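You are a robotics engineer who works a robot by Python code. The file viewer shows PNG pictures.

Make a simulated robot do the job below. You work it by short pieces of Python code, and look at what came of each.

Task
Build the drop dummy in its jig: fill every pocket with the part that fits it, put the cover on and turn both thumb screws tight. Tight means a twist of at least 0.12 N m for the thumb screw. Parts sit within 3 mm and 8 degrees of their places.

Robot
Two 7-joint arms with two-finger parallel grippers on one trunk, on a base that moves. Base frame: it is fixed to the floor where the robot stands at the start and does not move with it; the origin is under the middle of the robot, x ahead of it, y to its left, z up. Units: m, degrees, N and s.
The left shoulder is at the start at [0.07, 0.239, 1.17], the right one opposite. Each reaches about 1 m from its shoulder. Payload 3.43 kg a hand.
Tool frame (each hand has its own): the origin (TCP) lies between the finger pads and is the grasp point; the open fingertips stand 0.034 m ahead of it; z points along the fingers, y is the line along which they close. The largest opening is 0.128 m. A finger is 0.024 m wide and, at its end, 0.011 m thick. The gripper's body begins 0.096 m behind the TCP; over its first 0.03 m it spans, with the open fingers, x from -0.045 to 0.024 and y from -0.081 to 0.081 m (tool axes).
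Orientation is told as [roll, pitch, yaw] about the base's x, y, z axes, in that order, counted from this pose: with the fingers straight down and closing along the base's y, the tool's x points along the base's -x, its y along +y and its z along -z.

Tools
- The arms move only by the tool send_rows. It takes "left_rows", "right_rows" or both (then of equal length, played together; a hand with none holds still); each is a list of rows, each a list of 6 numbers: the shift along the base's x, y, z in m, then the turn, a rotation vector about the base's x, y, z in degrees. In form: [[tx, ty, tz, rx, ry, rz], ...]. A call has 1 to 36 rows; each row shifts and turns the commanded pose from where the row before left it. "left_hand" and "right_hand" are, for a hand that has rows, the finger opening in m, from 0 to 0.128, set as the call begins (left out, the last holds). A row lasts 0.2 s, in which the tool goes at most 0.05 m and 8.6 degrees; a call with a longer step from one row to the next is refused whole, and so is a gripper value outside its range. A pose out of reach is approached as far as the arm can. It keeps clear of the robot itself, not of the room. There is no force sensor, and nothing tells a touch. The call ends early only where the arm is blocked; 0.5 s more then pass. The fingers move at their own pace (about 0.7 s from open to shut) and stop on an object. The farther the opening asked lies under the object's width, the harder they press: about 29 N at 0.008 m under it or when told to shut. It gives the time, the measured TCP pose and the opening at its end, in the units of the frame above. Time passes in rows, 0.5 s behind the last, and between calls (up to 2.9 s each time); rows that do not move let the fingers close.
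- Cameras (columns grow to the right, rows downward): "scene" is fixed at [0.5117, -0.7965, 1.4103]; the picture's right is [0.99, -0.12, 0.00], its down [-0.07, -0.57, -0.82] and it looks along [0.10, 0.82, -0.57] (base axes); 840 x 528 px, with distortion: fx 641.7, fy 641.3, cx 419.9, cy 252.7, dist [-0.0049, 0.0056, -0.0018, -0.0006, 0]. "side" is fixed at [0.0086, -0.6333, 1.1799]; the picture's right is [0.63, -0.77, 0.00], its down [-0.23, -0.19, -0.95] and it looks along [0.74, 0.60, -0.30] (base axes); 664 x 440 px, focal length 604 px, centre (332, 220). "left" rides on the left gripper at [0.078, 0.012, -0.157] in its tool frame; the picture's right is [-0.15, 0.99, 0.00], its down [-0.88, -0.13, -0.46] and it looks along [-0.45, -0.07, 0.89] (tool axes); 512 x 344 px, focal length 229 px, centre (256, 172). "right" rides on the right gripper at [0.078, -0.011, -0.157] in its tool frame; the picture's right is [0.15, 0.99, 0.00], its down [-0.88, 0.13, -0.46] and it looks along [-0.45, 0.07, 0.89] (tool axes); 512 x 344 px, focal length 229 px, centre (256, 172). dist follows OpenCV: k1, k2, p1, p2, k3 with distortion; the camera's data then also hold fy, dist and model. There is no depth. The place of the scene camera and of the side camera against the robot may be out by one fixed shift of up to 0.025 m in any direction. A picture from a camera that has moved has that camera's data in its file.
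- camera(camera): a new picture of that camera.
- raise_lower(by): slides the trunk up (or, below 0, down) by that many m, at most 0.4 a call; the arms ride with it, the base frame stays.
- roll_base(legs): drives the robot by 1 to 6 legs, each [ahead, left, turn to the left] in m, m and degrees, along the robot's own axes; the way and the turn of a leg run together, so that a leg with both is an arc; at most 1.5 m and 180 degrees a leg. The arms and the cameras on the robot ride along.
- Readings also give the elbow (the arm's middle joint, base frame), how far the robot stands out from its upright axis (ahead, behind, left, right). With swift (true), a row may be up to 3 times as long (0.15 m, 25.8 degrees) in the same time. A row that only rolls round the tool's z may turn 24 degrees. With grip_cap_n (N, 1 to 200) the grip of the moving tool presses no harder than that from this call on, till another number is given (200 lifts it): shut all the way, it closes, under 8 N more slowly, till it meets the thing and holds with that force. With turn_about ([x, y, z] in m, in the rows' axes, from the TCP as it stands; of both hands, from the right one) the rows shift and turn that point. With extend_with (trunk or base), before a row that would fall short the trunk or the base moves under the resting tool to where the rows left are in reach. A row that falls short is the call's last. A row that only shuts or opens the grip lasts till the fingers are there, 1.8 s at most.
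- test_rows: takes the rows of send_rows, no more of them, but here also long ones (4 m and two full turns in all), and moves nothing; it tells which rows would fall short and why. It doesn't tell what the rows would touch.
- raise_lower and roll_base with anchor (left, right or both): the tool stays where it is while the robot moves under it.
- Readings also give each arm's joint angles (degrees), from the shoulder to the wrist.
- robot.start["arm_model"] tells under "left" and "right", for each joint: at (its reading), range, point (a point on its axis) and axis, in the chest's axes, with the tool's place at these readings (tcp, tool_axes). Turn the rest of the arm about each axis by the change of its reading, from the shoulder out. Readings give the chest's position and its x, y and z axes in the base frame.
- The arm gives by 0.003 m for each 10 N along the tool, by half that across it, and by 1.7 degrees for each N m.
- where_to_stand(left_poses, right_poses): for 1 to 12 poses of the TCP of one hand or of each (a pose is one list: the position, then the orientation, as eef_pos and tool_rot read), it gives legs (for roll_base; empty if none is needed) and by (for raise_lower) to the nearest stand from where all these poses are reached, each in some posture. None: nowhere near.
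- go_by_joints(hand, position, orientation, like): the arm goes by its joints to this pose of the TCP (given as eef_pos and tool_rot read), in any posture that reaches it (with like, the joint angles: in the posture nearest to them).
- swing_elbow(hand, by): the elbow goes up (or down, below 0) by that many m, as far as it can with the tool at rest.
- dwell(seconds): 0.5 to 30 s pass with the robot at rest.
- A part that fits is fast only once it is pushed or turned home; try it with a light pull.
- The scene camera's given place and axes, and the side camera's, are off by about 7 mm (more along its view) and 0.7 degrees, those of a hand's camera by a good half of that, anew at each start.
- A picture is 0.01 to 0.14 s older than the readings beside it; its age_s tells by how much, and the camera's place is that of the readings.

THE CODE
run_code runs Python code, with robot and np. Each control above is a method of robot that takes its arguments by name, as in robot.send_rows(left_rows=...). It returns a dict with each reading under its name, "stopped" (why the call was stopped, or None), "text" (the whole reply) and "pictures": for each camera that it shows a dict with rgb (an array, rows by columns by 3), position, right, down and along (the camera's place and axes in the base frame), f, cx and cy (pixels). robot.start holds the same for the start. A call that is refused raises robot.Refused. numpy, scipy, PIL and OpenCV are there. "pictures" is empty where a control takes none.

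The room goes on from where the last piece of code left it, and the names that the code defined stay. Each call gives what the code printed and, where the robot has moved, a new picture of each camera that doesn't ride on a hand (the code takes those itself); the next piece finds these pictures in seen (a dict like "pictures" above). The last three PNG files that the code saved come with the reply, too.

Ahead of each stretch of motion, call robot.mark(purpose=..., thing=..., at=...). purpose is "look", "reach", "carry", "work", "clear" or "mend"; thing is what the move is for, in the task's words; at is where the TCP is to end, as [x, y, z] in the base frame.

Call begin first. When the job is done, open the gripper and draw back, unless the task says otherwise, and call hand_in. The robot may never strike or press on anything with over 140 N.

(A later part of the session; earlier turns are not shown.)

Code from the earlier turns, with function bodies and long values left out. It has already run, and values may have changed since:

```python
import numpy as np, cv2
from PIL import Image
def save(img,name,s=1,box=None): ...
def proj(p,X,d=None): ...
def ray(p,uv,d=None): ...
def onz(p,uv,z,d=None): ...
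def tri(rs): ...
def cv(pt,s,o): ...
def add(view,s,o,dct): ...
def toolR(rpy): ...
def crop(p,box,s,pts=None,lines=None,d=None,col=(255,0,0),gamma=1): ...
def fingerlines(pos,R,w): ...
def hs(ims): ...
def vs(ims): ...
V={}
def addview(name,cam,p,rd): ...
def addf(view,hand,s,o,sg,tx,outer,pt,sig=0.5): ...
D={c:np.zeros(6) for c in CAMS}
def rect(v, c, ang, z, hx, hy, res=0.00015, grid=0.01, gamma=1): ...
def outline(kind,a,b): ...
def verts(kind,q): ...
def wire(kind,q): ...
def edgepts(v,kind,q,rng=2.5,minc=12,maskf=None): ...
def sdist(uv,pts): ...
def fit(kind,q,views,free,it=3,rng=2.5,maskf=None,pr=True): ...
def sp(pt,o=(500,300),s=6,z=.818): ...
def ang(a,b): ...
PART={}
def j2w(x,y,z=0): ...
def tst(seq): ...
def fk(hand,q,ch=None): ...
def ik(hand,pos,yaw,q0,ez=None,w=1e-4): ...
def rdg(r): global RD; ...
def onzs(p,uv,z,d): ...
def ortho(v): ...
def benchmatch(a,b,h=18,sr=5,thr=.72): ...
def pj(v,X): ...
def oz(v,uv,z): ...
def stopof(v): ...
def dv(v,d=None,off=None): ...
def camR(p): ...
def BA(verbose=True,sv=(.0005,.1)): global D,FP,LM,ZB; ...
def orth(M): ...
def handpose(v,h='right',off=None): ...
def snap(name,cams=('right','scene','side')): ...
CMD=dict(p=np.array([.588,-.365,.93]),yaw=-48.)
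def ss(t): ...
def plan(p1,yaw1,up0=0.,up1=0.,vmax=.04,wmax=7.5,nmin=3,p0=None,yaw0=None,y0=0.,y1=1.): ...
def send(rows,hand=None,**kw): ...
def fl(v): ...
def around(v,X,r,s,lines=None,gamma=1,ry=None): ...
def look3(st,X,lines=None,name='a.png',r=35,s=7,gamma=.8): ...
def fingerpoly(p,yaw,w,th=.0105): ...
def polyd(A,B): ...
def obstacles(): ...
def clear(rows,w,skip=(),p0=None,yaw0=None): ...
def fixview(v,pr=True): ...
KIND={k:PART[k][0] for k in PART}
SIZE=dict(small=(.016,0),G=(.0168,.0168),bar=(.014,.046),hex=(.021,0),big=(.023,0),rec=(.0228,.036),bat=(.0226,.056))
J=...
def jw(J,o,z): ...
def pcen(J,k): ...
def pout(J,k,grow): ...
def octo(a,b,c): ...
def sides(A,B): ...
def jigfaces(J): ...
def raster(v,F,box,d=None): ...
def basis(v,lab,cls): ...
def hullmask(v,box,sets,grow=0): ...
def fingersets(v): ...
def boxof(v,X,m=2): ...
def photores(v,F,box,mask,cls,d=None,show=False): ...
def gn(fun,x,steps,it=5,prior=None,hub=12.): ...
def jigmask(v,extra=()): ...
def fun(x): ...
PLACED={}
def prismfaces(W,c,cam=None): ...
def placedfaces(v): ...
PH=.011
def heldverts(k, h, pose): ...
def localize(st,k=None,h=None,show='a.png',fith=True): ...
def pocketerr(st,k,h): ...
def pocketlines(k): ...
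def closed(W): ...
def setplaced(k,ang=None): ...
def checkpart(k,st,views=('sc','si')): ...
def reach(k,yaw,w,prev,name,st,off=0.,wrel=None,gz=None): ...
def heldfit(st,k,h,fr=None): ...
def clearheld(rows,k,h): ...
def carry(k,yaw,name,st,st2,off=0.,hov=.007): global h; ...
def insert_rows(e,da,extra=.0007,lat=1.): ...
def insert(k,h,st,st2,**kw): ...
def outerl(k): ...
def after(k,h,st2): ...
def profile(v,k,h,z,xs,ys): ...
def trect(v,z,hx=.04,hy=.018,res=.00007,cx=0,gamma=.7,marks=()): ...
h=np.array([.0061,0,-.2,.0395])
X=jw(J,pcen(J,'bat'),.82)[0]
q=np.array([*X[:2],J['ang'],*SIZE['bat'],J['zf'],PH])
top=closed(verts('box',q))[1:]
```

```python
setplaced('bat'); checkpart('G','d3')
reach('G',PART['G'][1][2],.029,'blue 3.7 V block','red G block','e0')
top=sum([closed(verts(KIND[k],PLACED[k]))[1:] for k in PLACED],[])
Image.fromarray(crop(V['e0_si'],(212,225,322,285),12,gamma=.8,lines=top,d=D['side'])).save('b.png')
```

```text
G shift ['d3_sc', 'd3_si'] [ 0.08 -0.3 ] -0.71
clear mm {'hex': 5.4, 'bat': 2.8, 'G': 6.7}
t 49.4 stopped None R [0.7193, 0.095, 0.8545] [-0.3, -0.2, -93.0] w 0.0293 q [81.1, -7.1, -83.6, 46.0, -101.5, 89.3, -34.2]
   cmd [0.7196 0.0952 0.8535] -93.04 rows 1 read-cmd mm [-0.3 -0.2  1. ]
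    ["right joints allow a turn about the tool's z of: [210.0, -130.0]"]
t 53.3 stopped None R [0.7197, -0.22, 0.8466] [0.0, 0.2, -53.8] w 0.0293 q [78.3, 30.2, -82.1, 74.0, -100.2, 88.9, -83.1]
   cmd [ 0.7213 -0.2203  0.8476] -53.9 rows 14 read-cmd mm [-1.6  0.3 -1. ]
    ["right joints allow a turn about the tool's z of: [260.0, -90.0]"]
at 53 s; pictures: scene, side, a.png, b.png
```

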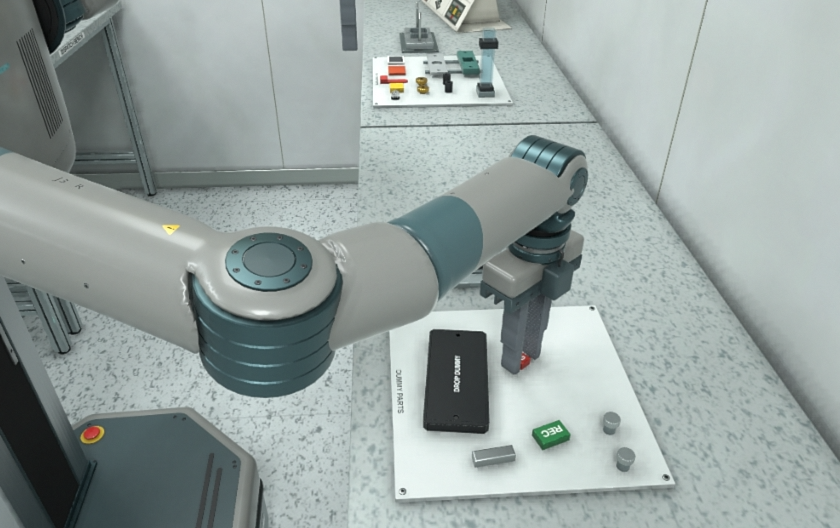

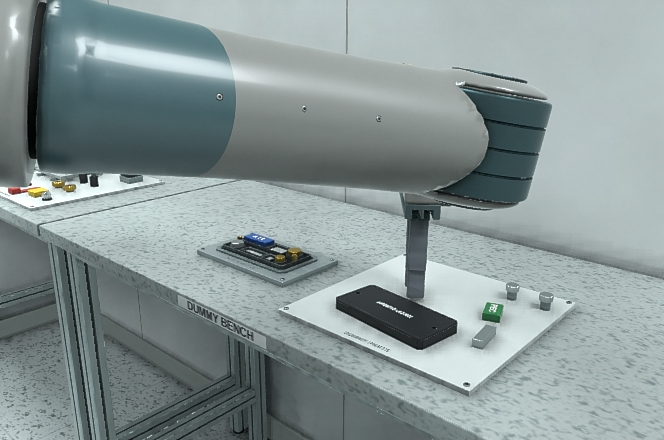

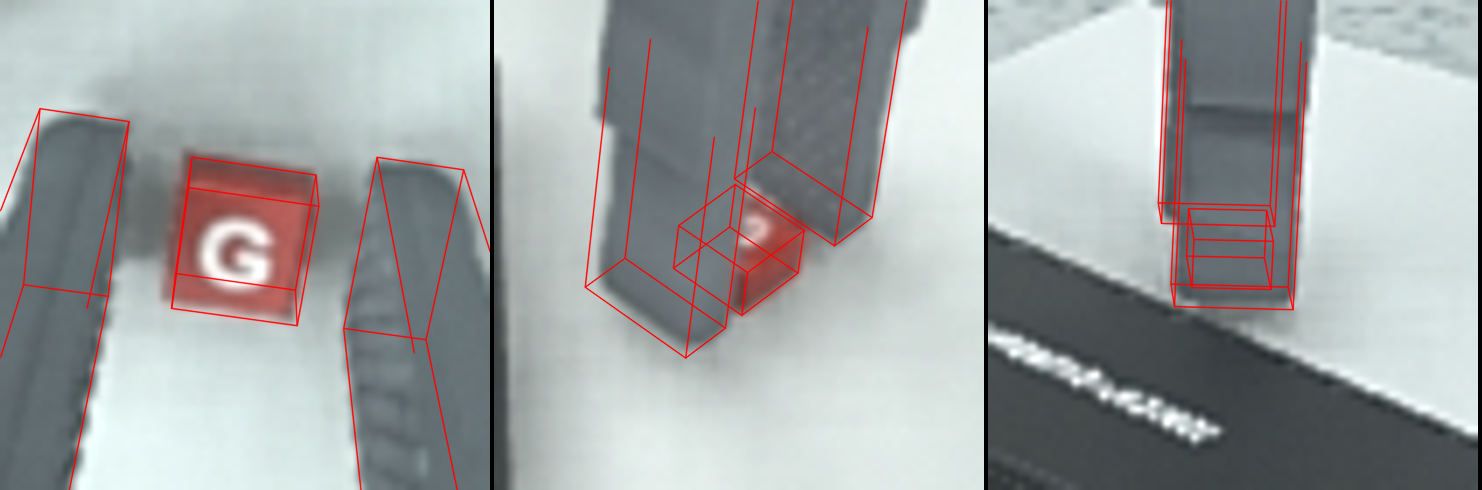

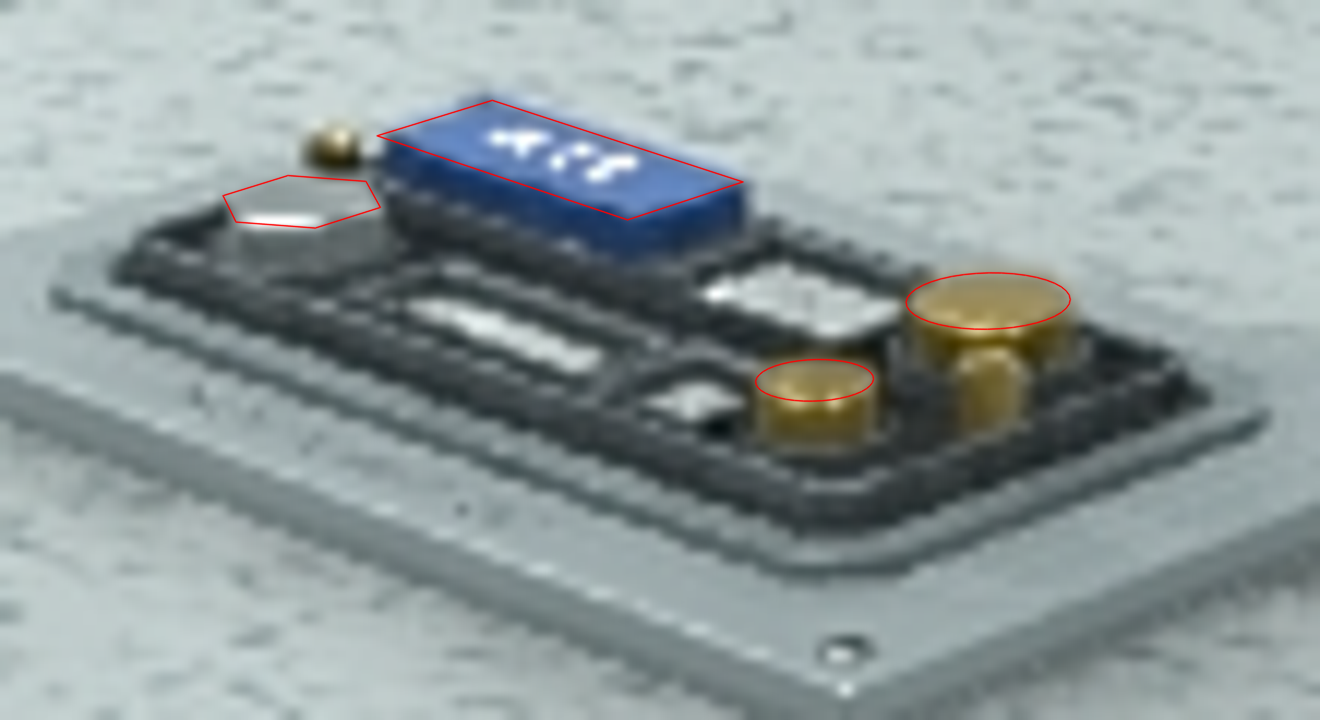

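```python
BIAS=np.array([-.0007,.0003,-.0007])
hj=carry('G',J['ang']-90,'red G block','e1','e2')
Image.fromarray(hs([trect(v,h[3]-PH,hx=.018,res=.00006,cx=h[0],marks=(h[0]-.0084,h[0]+.0084,h[0])) for v in('e1_ri','e2_ri')])).save('b.png')
```

```text
t 54.2 stopped None R [0.7197, -0.2196, 0.8466] [-0.2, 0.2, -53.8] w 0.0161 q [78.4, 30.1, -82.1, 73.8, -100.1, 89.0, -83.2]
   cmd [ 0.7213 -0.2203  0.8476] -53.9 rows 1 read-cmd mm [-1.6  0.7 -1. ]
    ["right joints allow a turn about the tool's z of: [260.0, -90.0]"]
held(tray) [-0.001  -0.      0.2926  0.039 ] rms 34.6
clear mm {'big': 8.6, 'small': 7.6}
held clear mm {'small': 8.0}
t 57.9 stopped None R [0.6789, 0.0367, 0.8609] [0.1, -0.1, -93.1] w 0.0162 q [78.0, 5.6, -81.0, 69.6, -104.2, 92.9, -24.2]
   cmd [0.6783 0.0345 0.8604] -92.98 rows 13 read-cmd mm [0.6 2.2 0.5]
    ["right joints allow a turn about the tool's z of: [210.0, -140.0]"]
off [-0.18 -0.14 -0.17] [-0.    0.03  0.03] rms 23.3 true-cmd [0.54 2.08 0.23] rpy [ 1.100e-01 -9.000e-02 -9.311e+01]
held [-1.100e-03  1.000e-04  3.033e-01  3.900e-02] rms 29.6 [1.000e-04 1.000e-04 3.015e-01]
part-pocket mm [1.3  1.72 7.93] deg -0.42
part-pocket mm [1.37 1.67 7.93] deg -0.43
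at 58 s; pictures: scene, side, a.png, b.png
```

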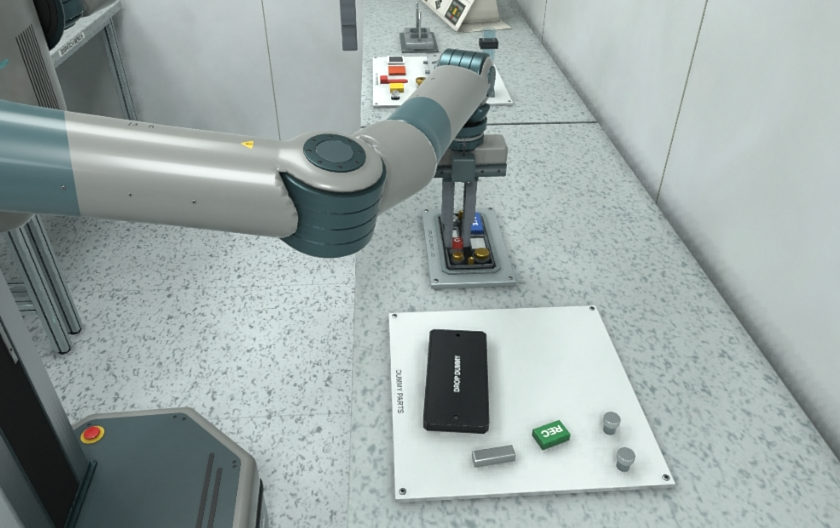

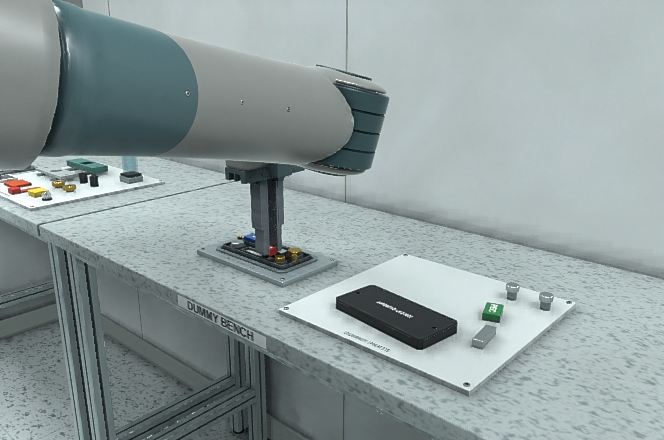

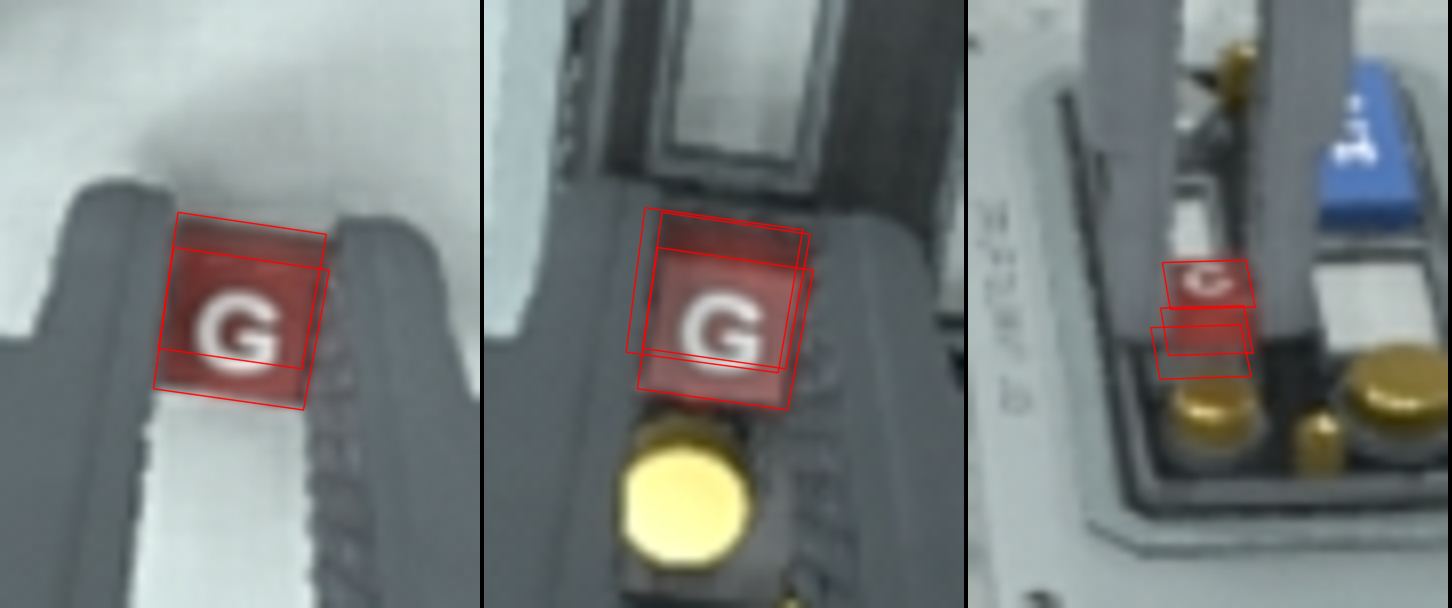

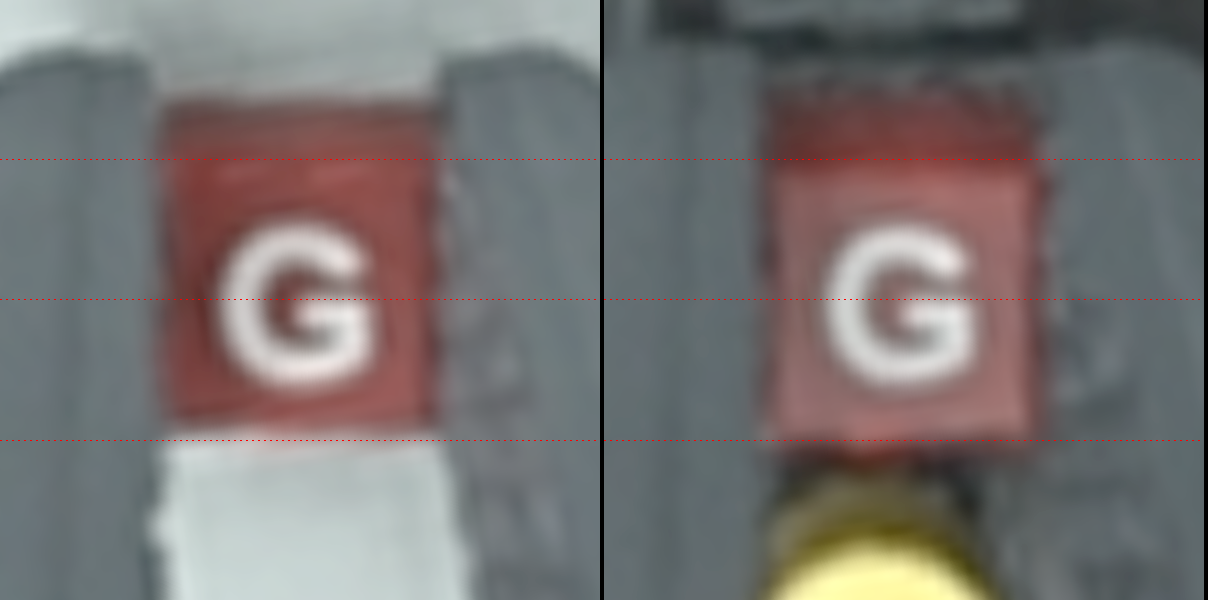

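```python
h=np.array([-.0013,0,.1,.039])
insert('G',h,'e2','e3',lat=1.,extra=.0005)
def seated(st,k):
    X=jw(J,pcen(J,k),.82)[0]; q=np.array([*X[:2],J['ang'],*SIZE[k],J['zf'],PH]); top=closed(verts(KIND[k],q))[1:]
    Image.fromarray(hs([around(st+v,X,22,14,top,.7) for v in('_sc','_si')])).save('b.png')
seated('e3','G')
```

```text
part-pocket mm [1.29 1.44 7.96] deg -0.22
t 59.1 stopped None R [0.6772, 0.0352, 0.8564] [0.3, 0.1, -92.5] w 0.0162 q [77.5, 6.1, -81.3, 70.3, -104.5, 92.4, -24.4]
   cmd [0.677  0.0331 0.8519] -92.76 rows 5 read-cmd mm [0.2 2.1 4.5]
    ["right joints allow a turn about the tool's z of: [210.0, -140.0]"]
off [ 0.01 -0.6  -0.25] [-0.09  0.01 -0.06] rms 24.8 true-cmd [-0.15  1.58  3.98] rpy [ 2.700e-01 -4.000e-02 -9.264e+01]
held [-0.0012  0.      0.1767  0.039 ] rms 31.9 [1.000e-04 1.000e-04 2.474e-01]
part-pocket mm [-0.56 -0.47  3.25] deg 0.24
at 59 s; pictures: scene, side, a.png, b.png
```

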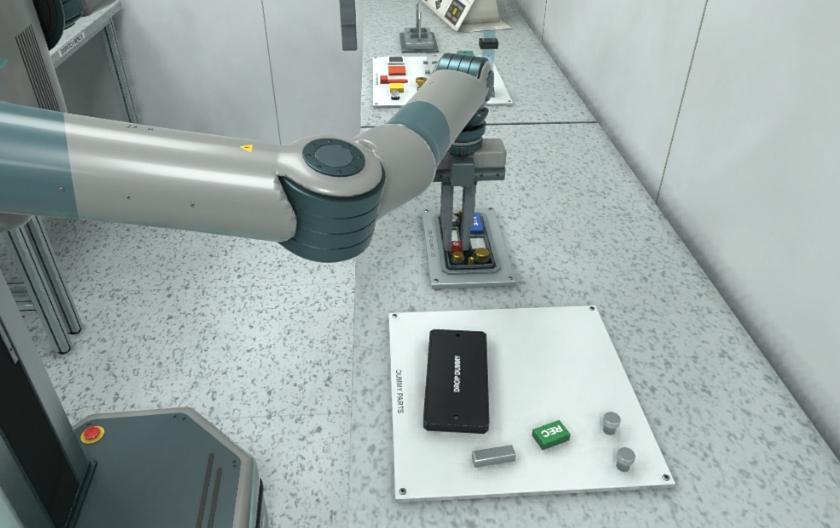

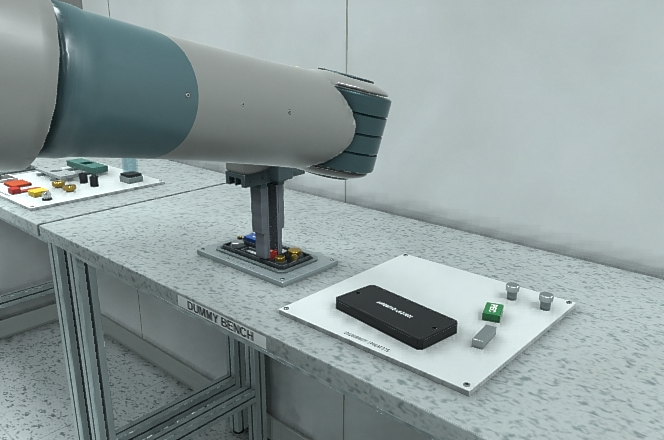

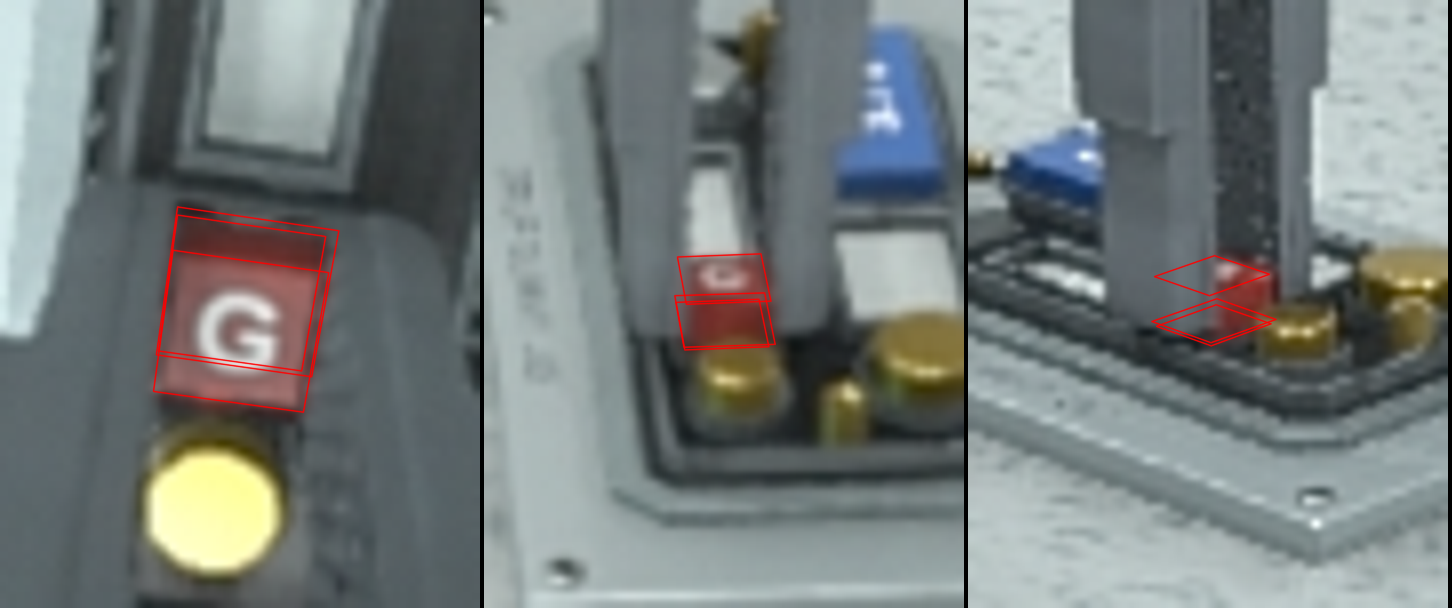

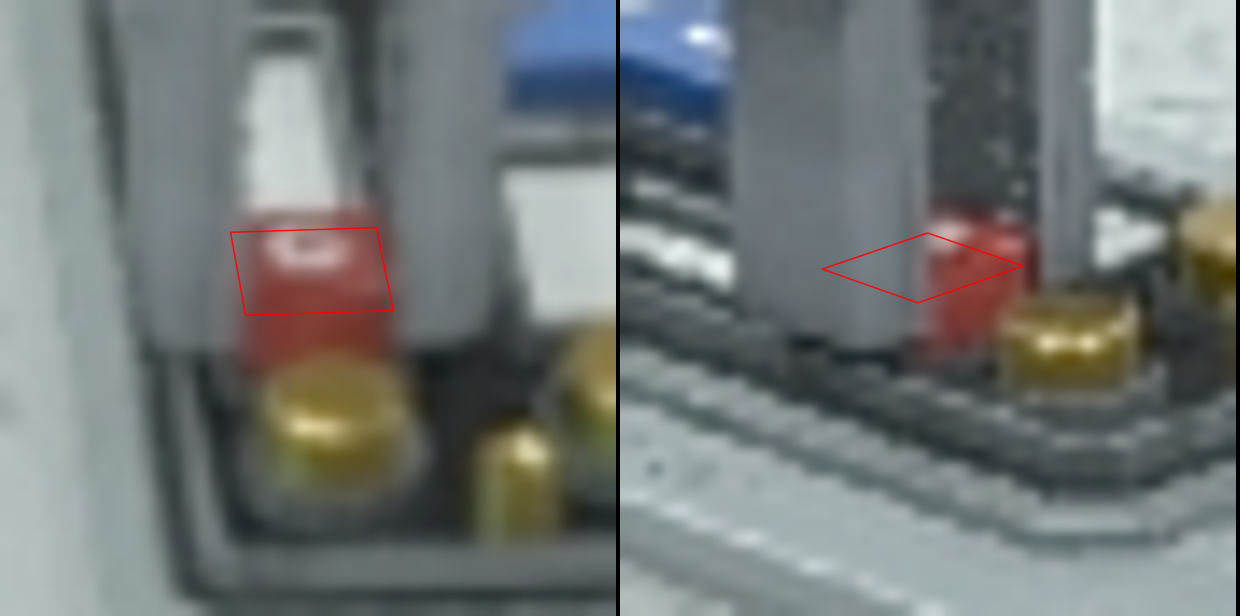

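```python
robot.mark(purpose='mend',thing='red G block caught on the pocket edge',at=(CMD['p']+[.0007,.0005,0]).round(4).tolist())
send([[.0003,.0002,.003,0,0,0],[.0005,.0004,.0005,0,0,0],[0,0,-.0015,0,0,0],[-.0001,-.0001,-.0017,0,0,0]])
after('G',h,'e4'); seated('e4','G')
```

```text
t 60.3 stopped None R [0.677, 0.0344, 0.8532] [-0.1, 0.0, -92.6] w 0.0162 q [77.4, 6.0, -81.4, 69.9, -104.5, 92.3, -24.7]
   cmd [0.6777 0.0336 0.8522] -92.76 rows 4 read-cmd mm [-0.7  0.8  1. ]
    ["right joints allow a turn about the tool's z of: [210.0, -140.0]"]
off [ 0.16  0.03 -0.34] [-0.03 -0.01 -0.05] rms 22.6 true-cmd [-0.51  0.86  0.45] rpy [ 1.000e-02 -8.000e-02 -9.273e+01]
held [-0.0013  0.      0.2083  0.039 ] rms 29.8 [0.000e+00 1.000e-04 2.705e-01]
part-pocket mm [-0.41 -0.71  0.02] deg 0.16
at 60 s; pictures: scene, side, a.png, b.png
```

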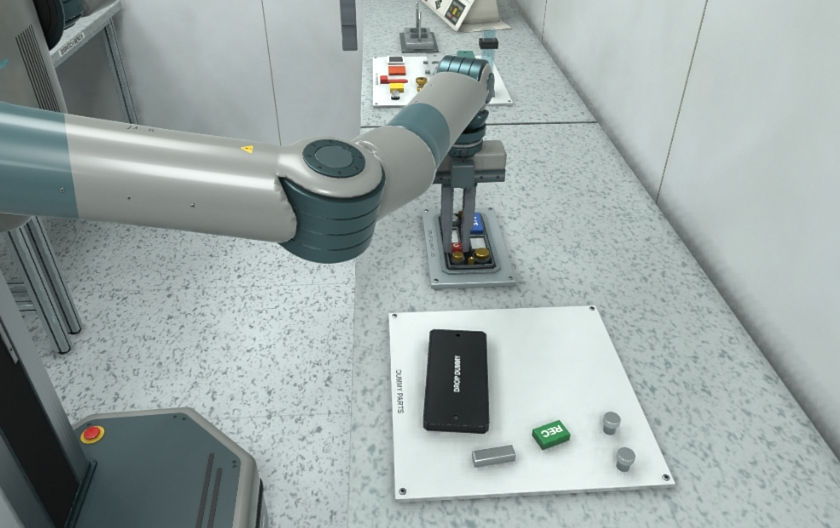

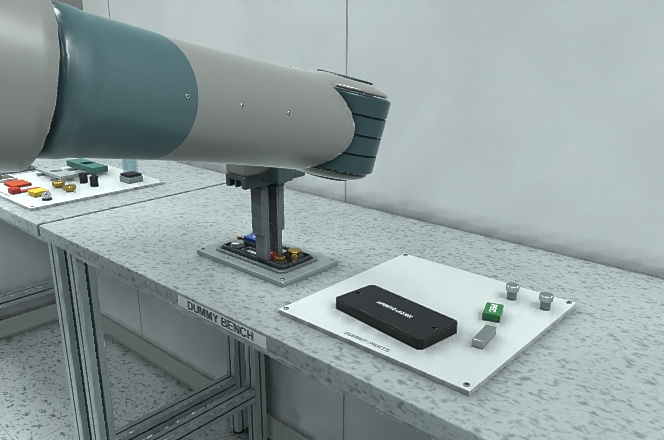

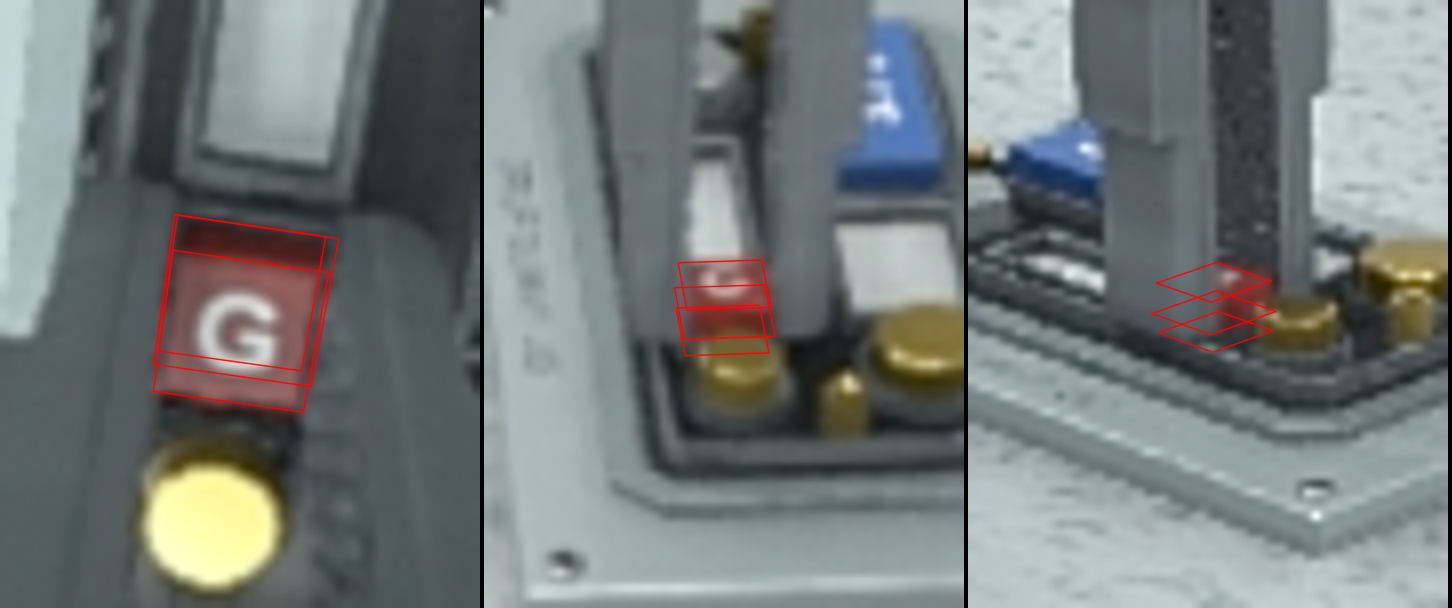

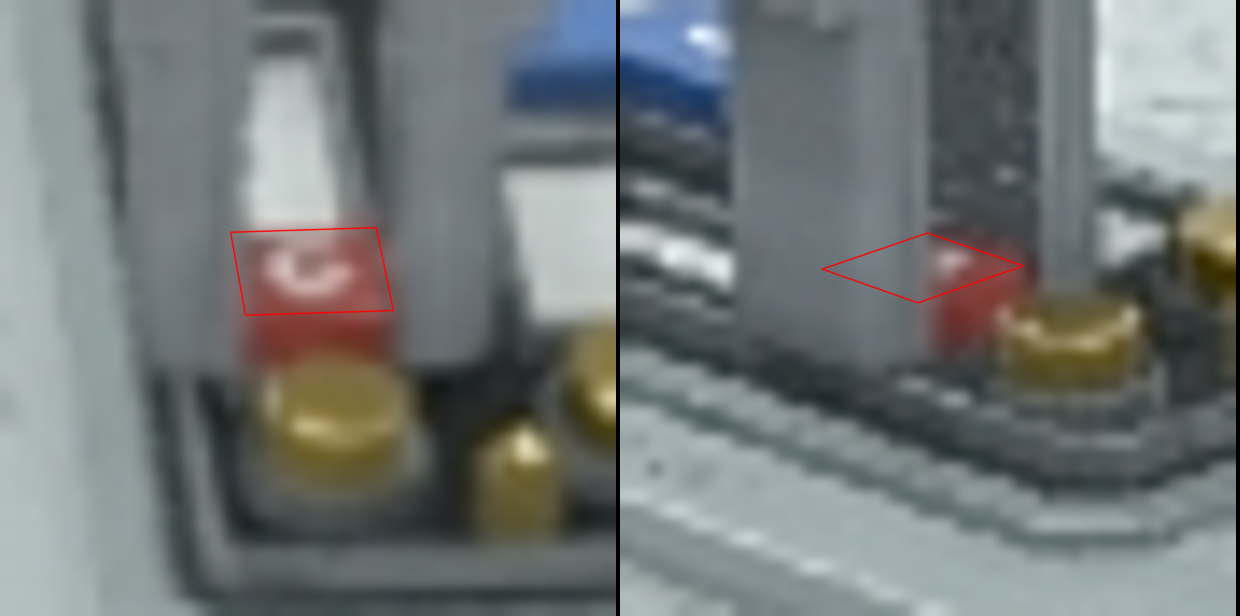

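```python
setplaced('G'); checkpart('rec','e4')
reach('rec',PART['rec'][1][2]-90,.032,'red G block','green REC block','f0')
top=sum([closed(verts(KIND[k],PLACED[k]))[1:] for k in PLACED],[])
Image.fromarray(crop(V['f0_si'],(212,225,322,285),12,gamma=.8,lines=top,d=D['side'])).save('b.png')
```

```text
rec shift ['e4_sc', 'e4_si'] [ 0.06 -0.23] 0.04
clear mm {'big': 1.7, 'G': 7.5, 'small': 9.9, 'rec': 4.3}
t 60.8 stopped None R [0.6772, 0.0341, 0.8533] [-0.1, 0.1, -92.6] w 0.0323 q [77.4, 6.1, -81.4, 70.0, -104.5, 92.2, -24.7]
   cmd [0.6777 0.0336 0.8522] -92.76 rows 1 read-cmd mm [-0.5  0.5  1.1]
    ["right joints allow a turn about the tool's z of: [210.0, -140.0]"]
t 65.6 stopped None R [0.727, -0.3406, 0.8483] [-0.1, -0.1, -163.5] w 0.0323 q [74.4, 38.4, -74.3, 69.8, -103.4, 91.0, 13.1]
   cmd [ 0.7265 -0.3405  0.8476] -163.6 rows 19 read-cmd mm [ 0.5 -0.1  0.7]
    ["right joints allow a turn about the tool's z of: [160.0, -180.0]"]
at 66 s; pictures: scene, side, a.png, b.png
```

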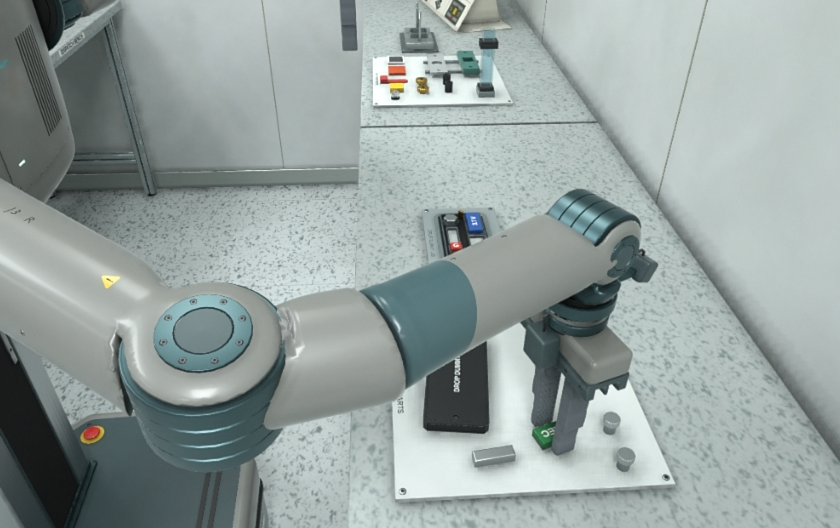

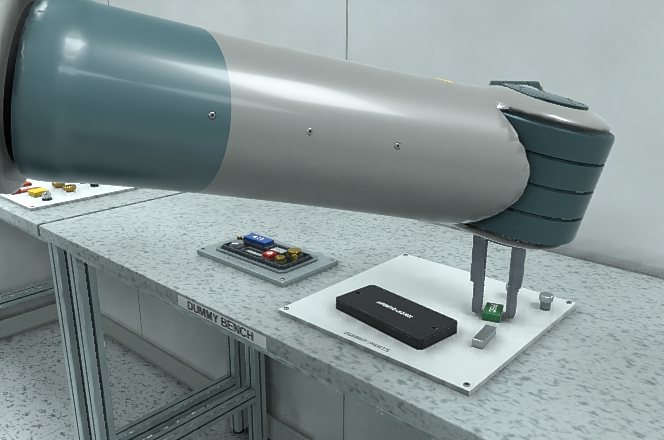

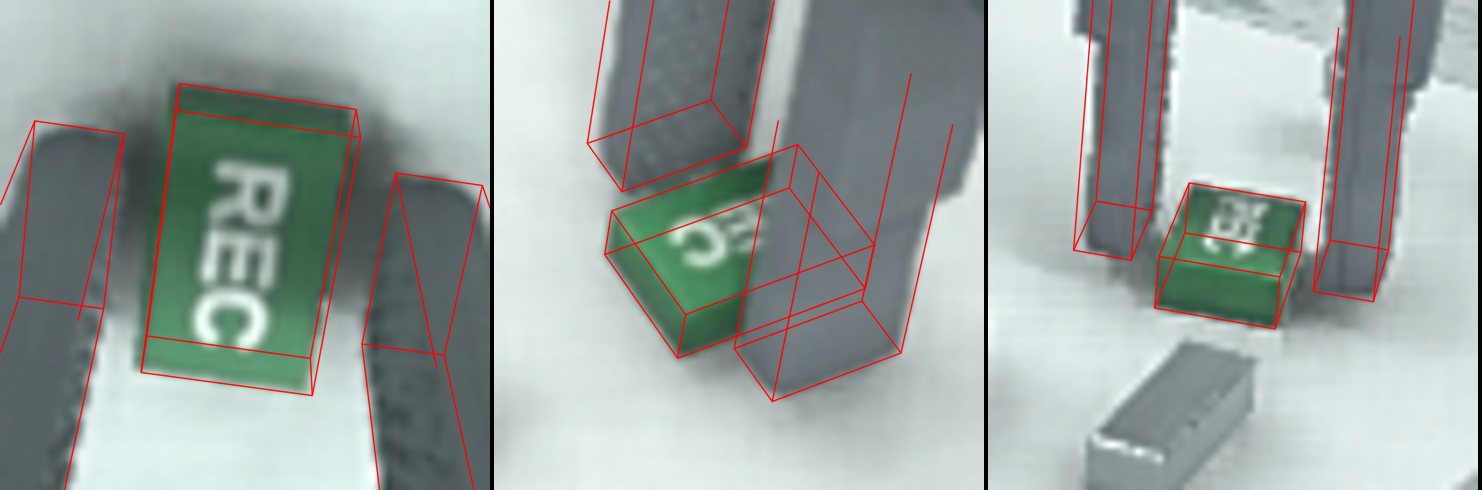

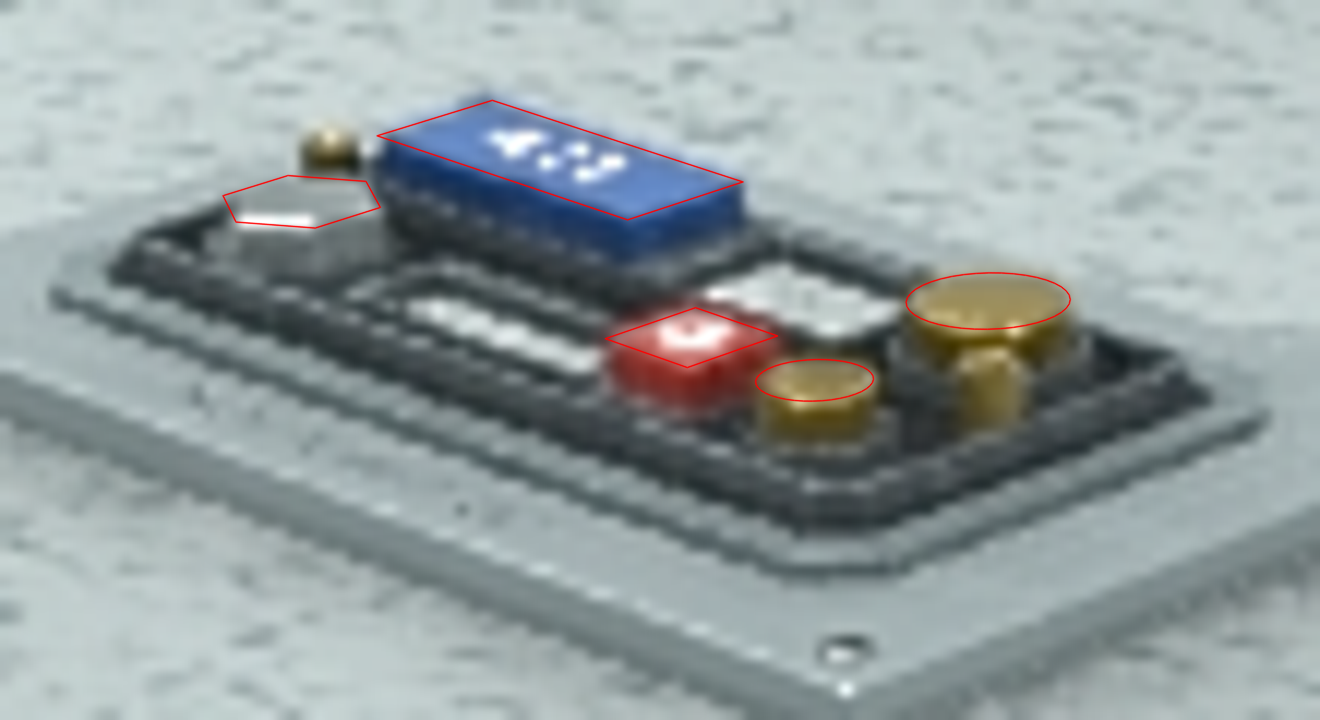

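```python
def shellfit(views,placed=True,held=None):
    ms={v:jigmask(v,[heldverts(*held,handpose(v))] if held else ()) for v in views}
    def fun(x):
        JJ=dict(J);JJ.update(cx=x[0],cy=x[1],ang=x[2]); F=jigfaces(JJ); out=[]
        for v in views:
            box,m=ms[v]; m=m&~hullmask(v,box,[verts(KIND[k],PLACED[k]) for k in PLACED],1)
            out.append(photores(v,F,box,m,range(12)))
        return np.concatenate(out)
    x,rms,sd=gn(fun,[J['cx'],J['cy'],J['ang']],[.0003,.0003,.2],it=5)
    print(views,'shell shift mm',((x[:2]-[J['cx'],J['cy']])*1e3).round(2),'deg',round(x[2]-J['ang'],2)); return x
shellfit(['scene','side'])
for st in('a5','b2','c2','d2','d3','e2','e3','e4'): shellfit([st+'_sc',st+'_si'])
BIAS=np.array([-.0003,.0012,-.0004])
hj=carry('rec',J['ang']-90,'green REC block','f1','f2')
Image.fromarray(hs([trect(v,h[3]-PH,hx=.028,res=.00006,cx=h[0],marks=(h[0]-.018,h[0]+.018,h[0])) for v in('f1_ri','f2_ri')])).save('b.png')
shellfit(['f2_sc','f2_si'],held=('rec',h))
```

```text
['scene', 'side'] shell shift mm [ 0.15 -0.02] deg -0.01
['a5_sc', 'a5_si'] shell shift mm [ 0.15 -0.06] deg 0.1
['b2_sc', 'b2_si'] shell shift mm [0.47 0.1 ] deg 0.11
['c2_sc', 'c2_si'] shell shift mm [0.44 0.29] deg 0.16
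['d2_sc', 'd2_si'] shell shift mm [0.39 0.32] deg -0.15
['d3_sc', 'd3_si'] shell shift mm [ 0.39 -0.02] deg -0.13
['e2_sc', 'e2_si'] shell shift mm [ 0.25 -0.09] deg -0.04
['e3_sc', 'e3_si'] shell shift mm [ 0.15 -0.1 ] deg 0.01
['e4_sc', 'e4_si'] shell shift mm [ 0.16 -0.13] deg 0.11
t 66.3 stopped None R [0.7274, -0.3412, 0.8473] [-0.1, -0.2, -163.5] w 0.0223 q [74.4, 38.2, -74.3, 69.6, -103.4, 91.1, 13.1]
   cmd [ 0.7265 -0.3405  0.8476] -163.6 rows 1 read-cmd mm [ 0.9 -0.7 -0.3]
    ["right joints allow a turn about the tool's z of: [160.0, -180.0]"]
held(tray) [ 0.000e+00 -1.000e-04  2.027e-01  3.950e-02] rms 33.7
clear mm {'G': 7.8}
held clear mm {'big': 5.9, 'bat': 8.2}
t 70.6 stopped None R [0.7175, 0.0504, 0.8606] [0.1, -0.1, -92.9] w 0.0222 q [79.8, 0.3, -82.2, 56.0, -103.0, 90.4, -32.2]
   cmd [0.7167 0.0486 0.8605] -92.98 rows 19 read-cmd mm [0.8 1.8 0.1]
    ["right joints allow a turn about the tool's z of: [210.0, -140.0]"]
off [ 0.07 -0.42 -0.21] [-0.08 -0.01 -0.03] rms 26.8 true-cmd [ 0.87  1.57 -0.5 ] rpy [  0.17  -0.12 -93.  ]
held [-0.0005 -0.0002  0.1787  0.0395] rms 36.0 [0.000e+00 1.000e-04 1.805e-01]
part-pocket mm [1.15 0.29 6.9 ] deg -0.22
part-pocket mm [ 1.03 -0.19  6.9 ] deg -0.2
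['f2_sc', 'f2_si'] shell shift mm [ 0.06 -0.06] deg 0.19
at 71 s; pictures: scene, side, a.png, b.png
```

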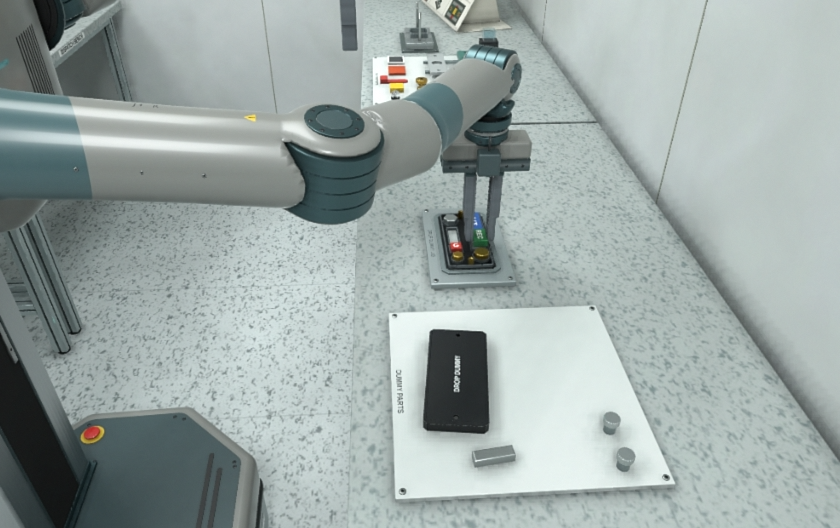

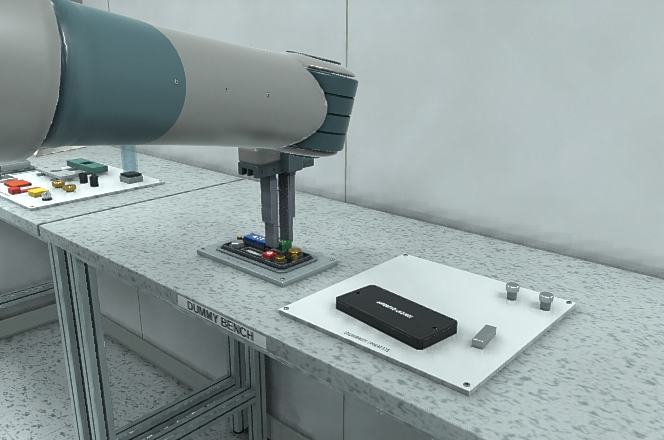

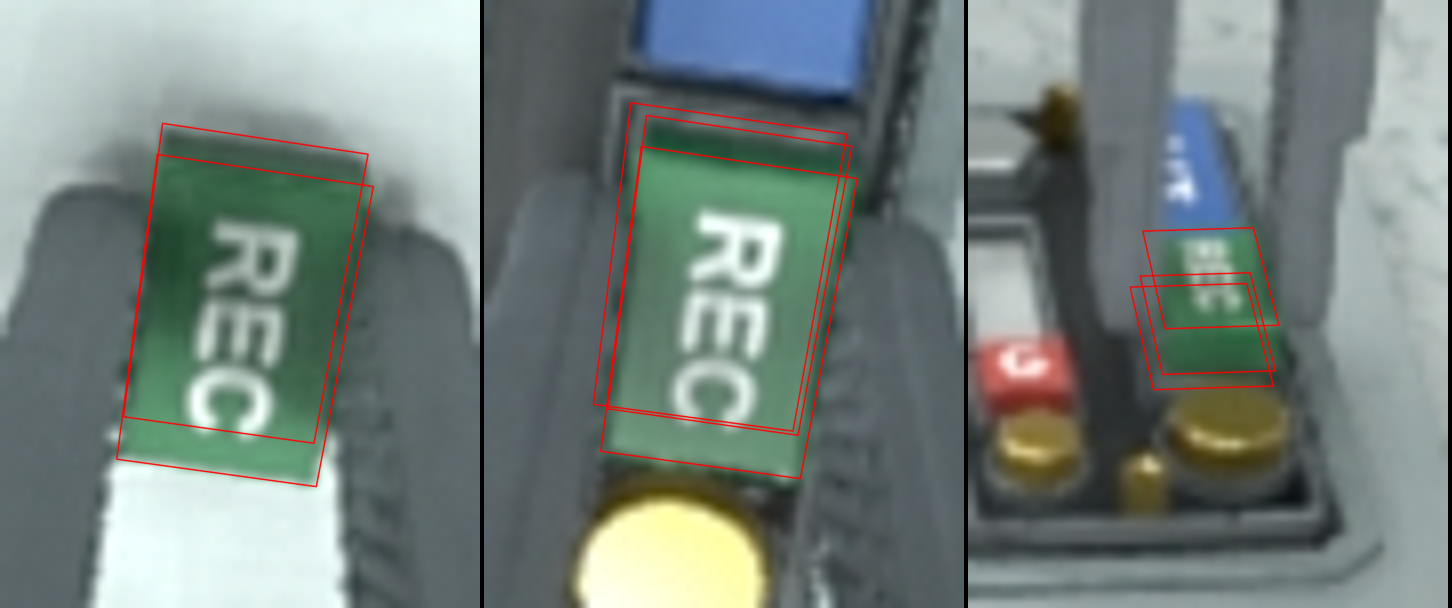

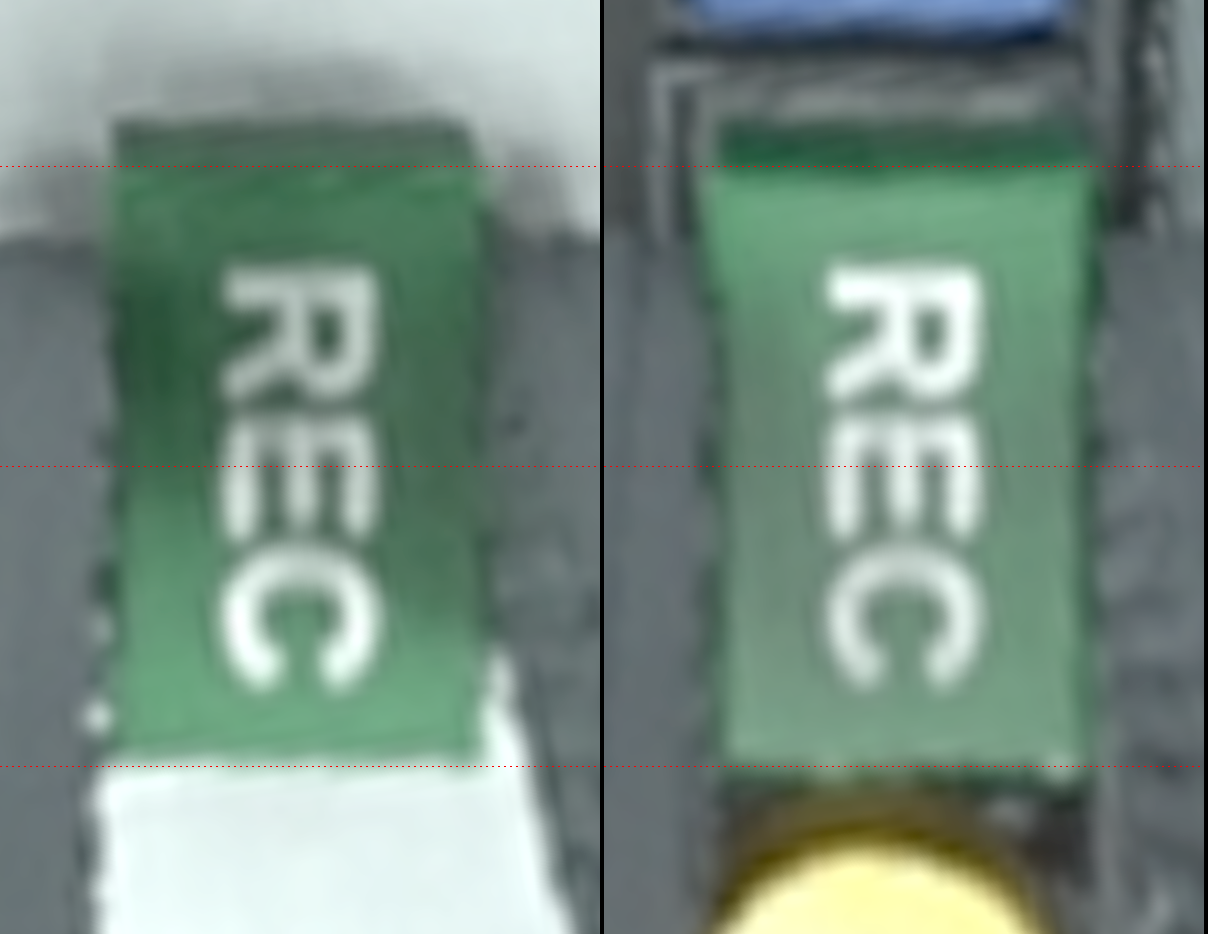

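```python
h=np.array([-.0004,0,.1,.0395])
e,da=pocketerr('f2','rec',h)
send(insert_rows(np.array([.00065,-.0001,e[2]]),da*.5,extra=.0005))
after('rec',h,'f3'); seated('f3','rec')
```

```text
part-pocket mm [ 1.26 -0.15  6.89] deg -0.12
t 72.0 stopped None R [0.7159, 0.0509, 0.8542] [0.1, -0.1, -92.9] w 0.0226 q [79.3, 0.2, -82.4, 55.9, -103.3, 89.9, -32.1]
   cmd [0.7161 0.0487 0.8532] -92.93 rows 5 read-cmd mm [-0.2  2.2  1. ]
    ["right joints allow a turn about the tool's z of: [210.0, -140.0]"]
off [ 0.19 -0.35 -0.68] [-0.07 -0.04 -0.04] rms 26.6 true-cmd [0.04 1.87 0.08] rpy [  0.14  -0.15 -93.01]
held [-0.0006 -0.0002  0.0368  0.0395] rms 36.2 [0.000e+00 1.000e-04 2.101e-01]
part-pocket mm [-0.25  0.23  0.08] deg -0.12
at 72 s; pictures: scene, side, a.png, b.png
```

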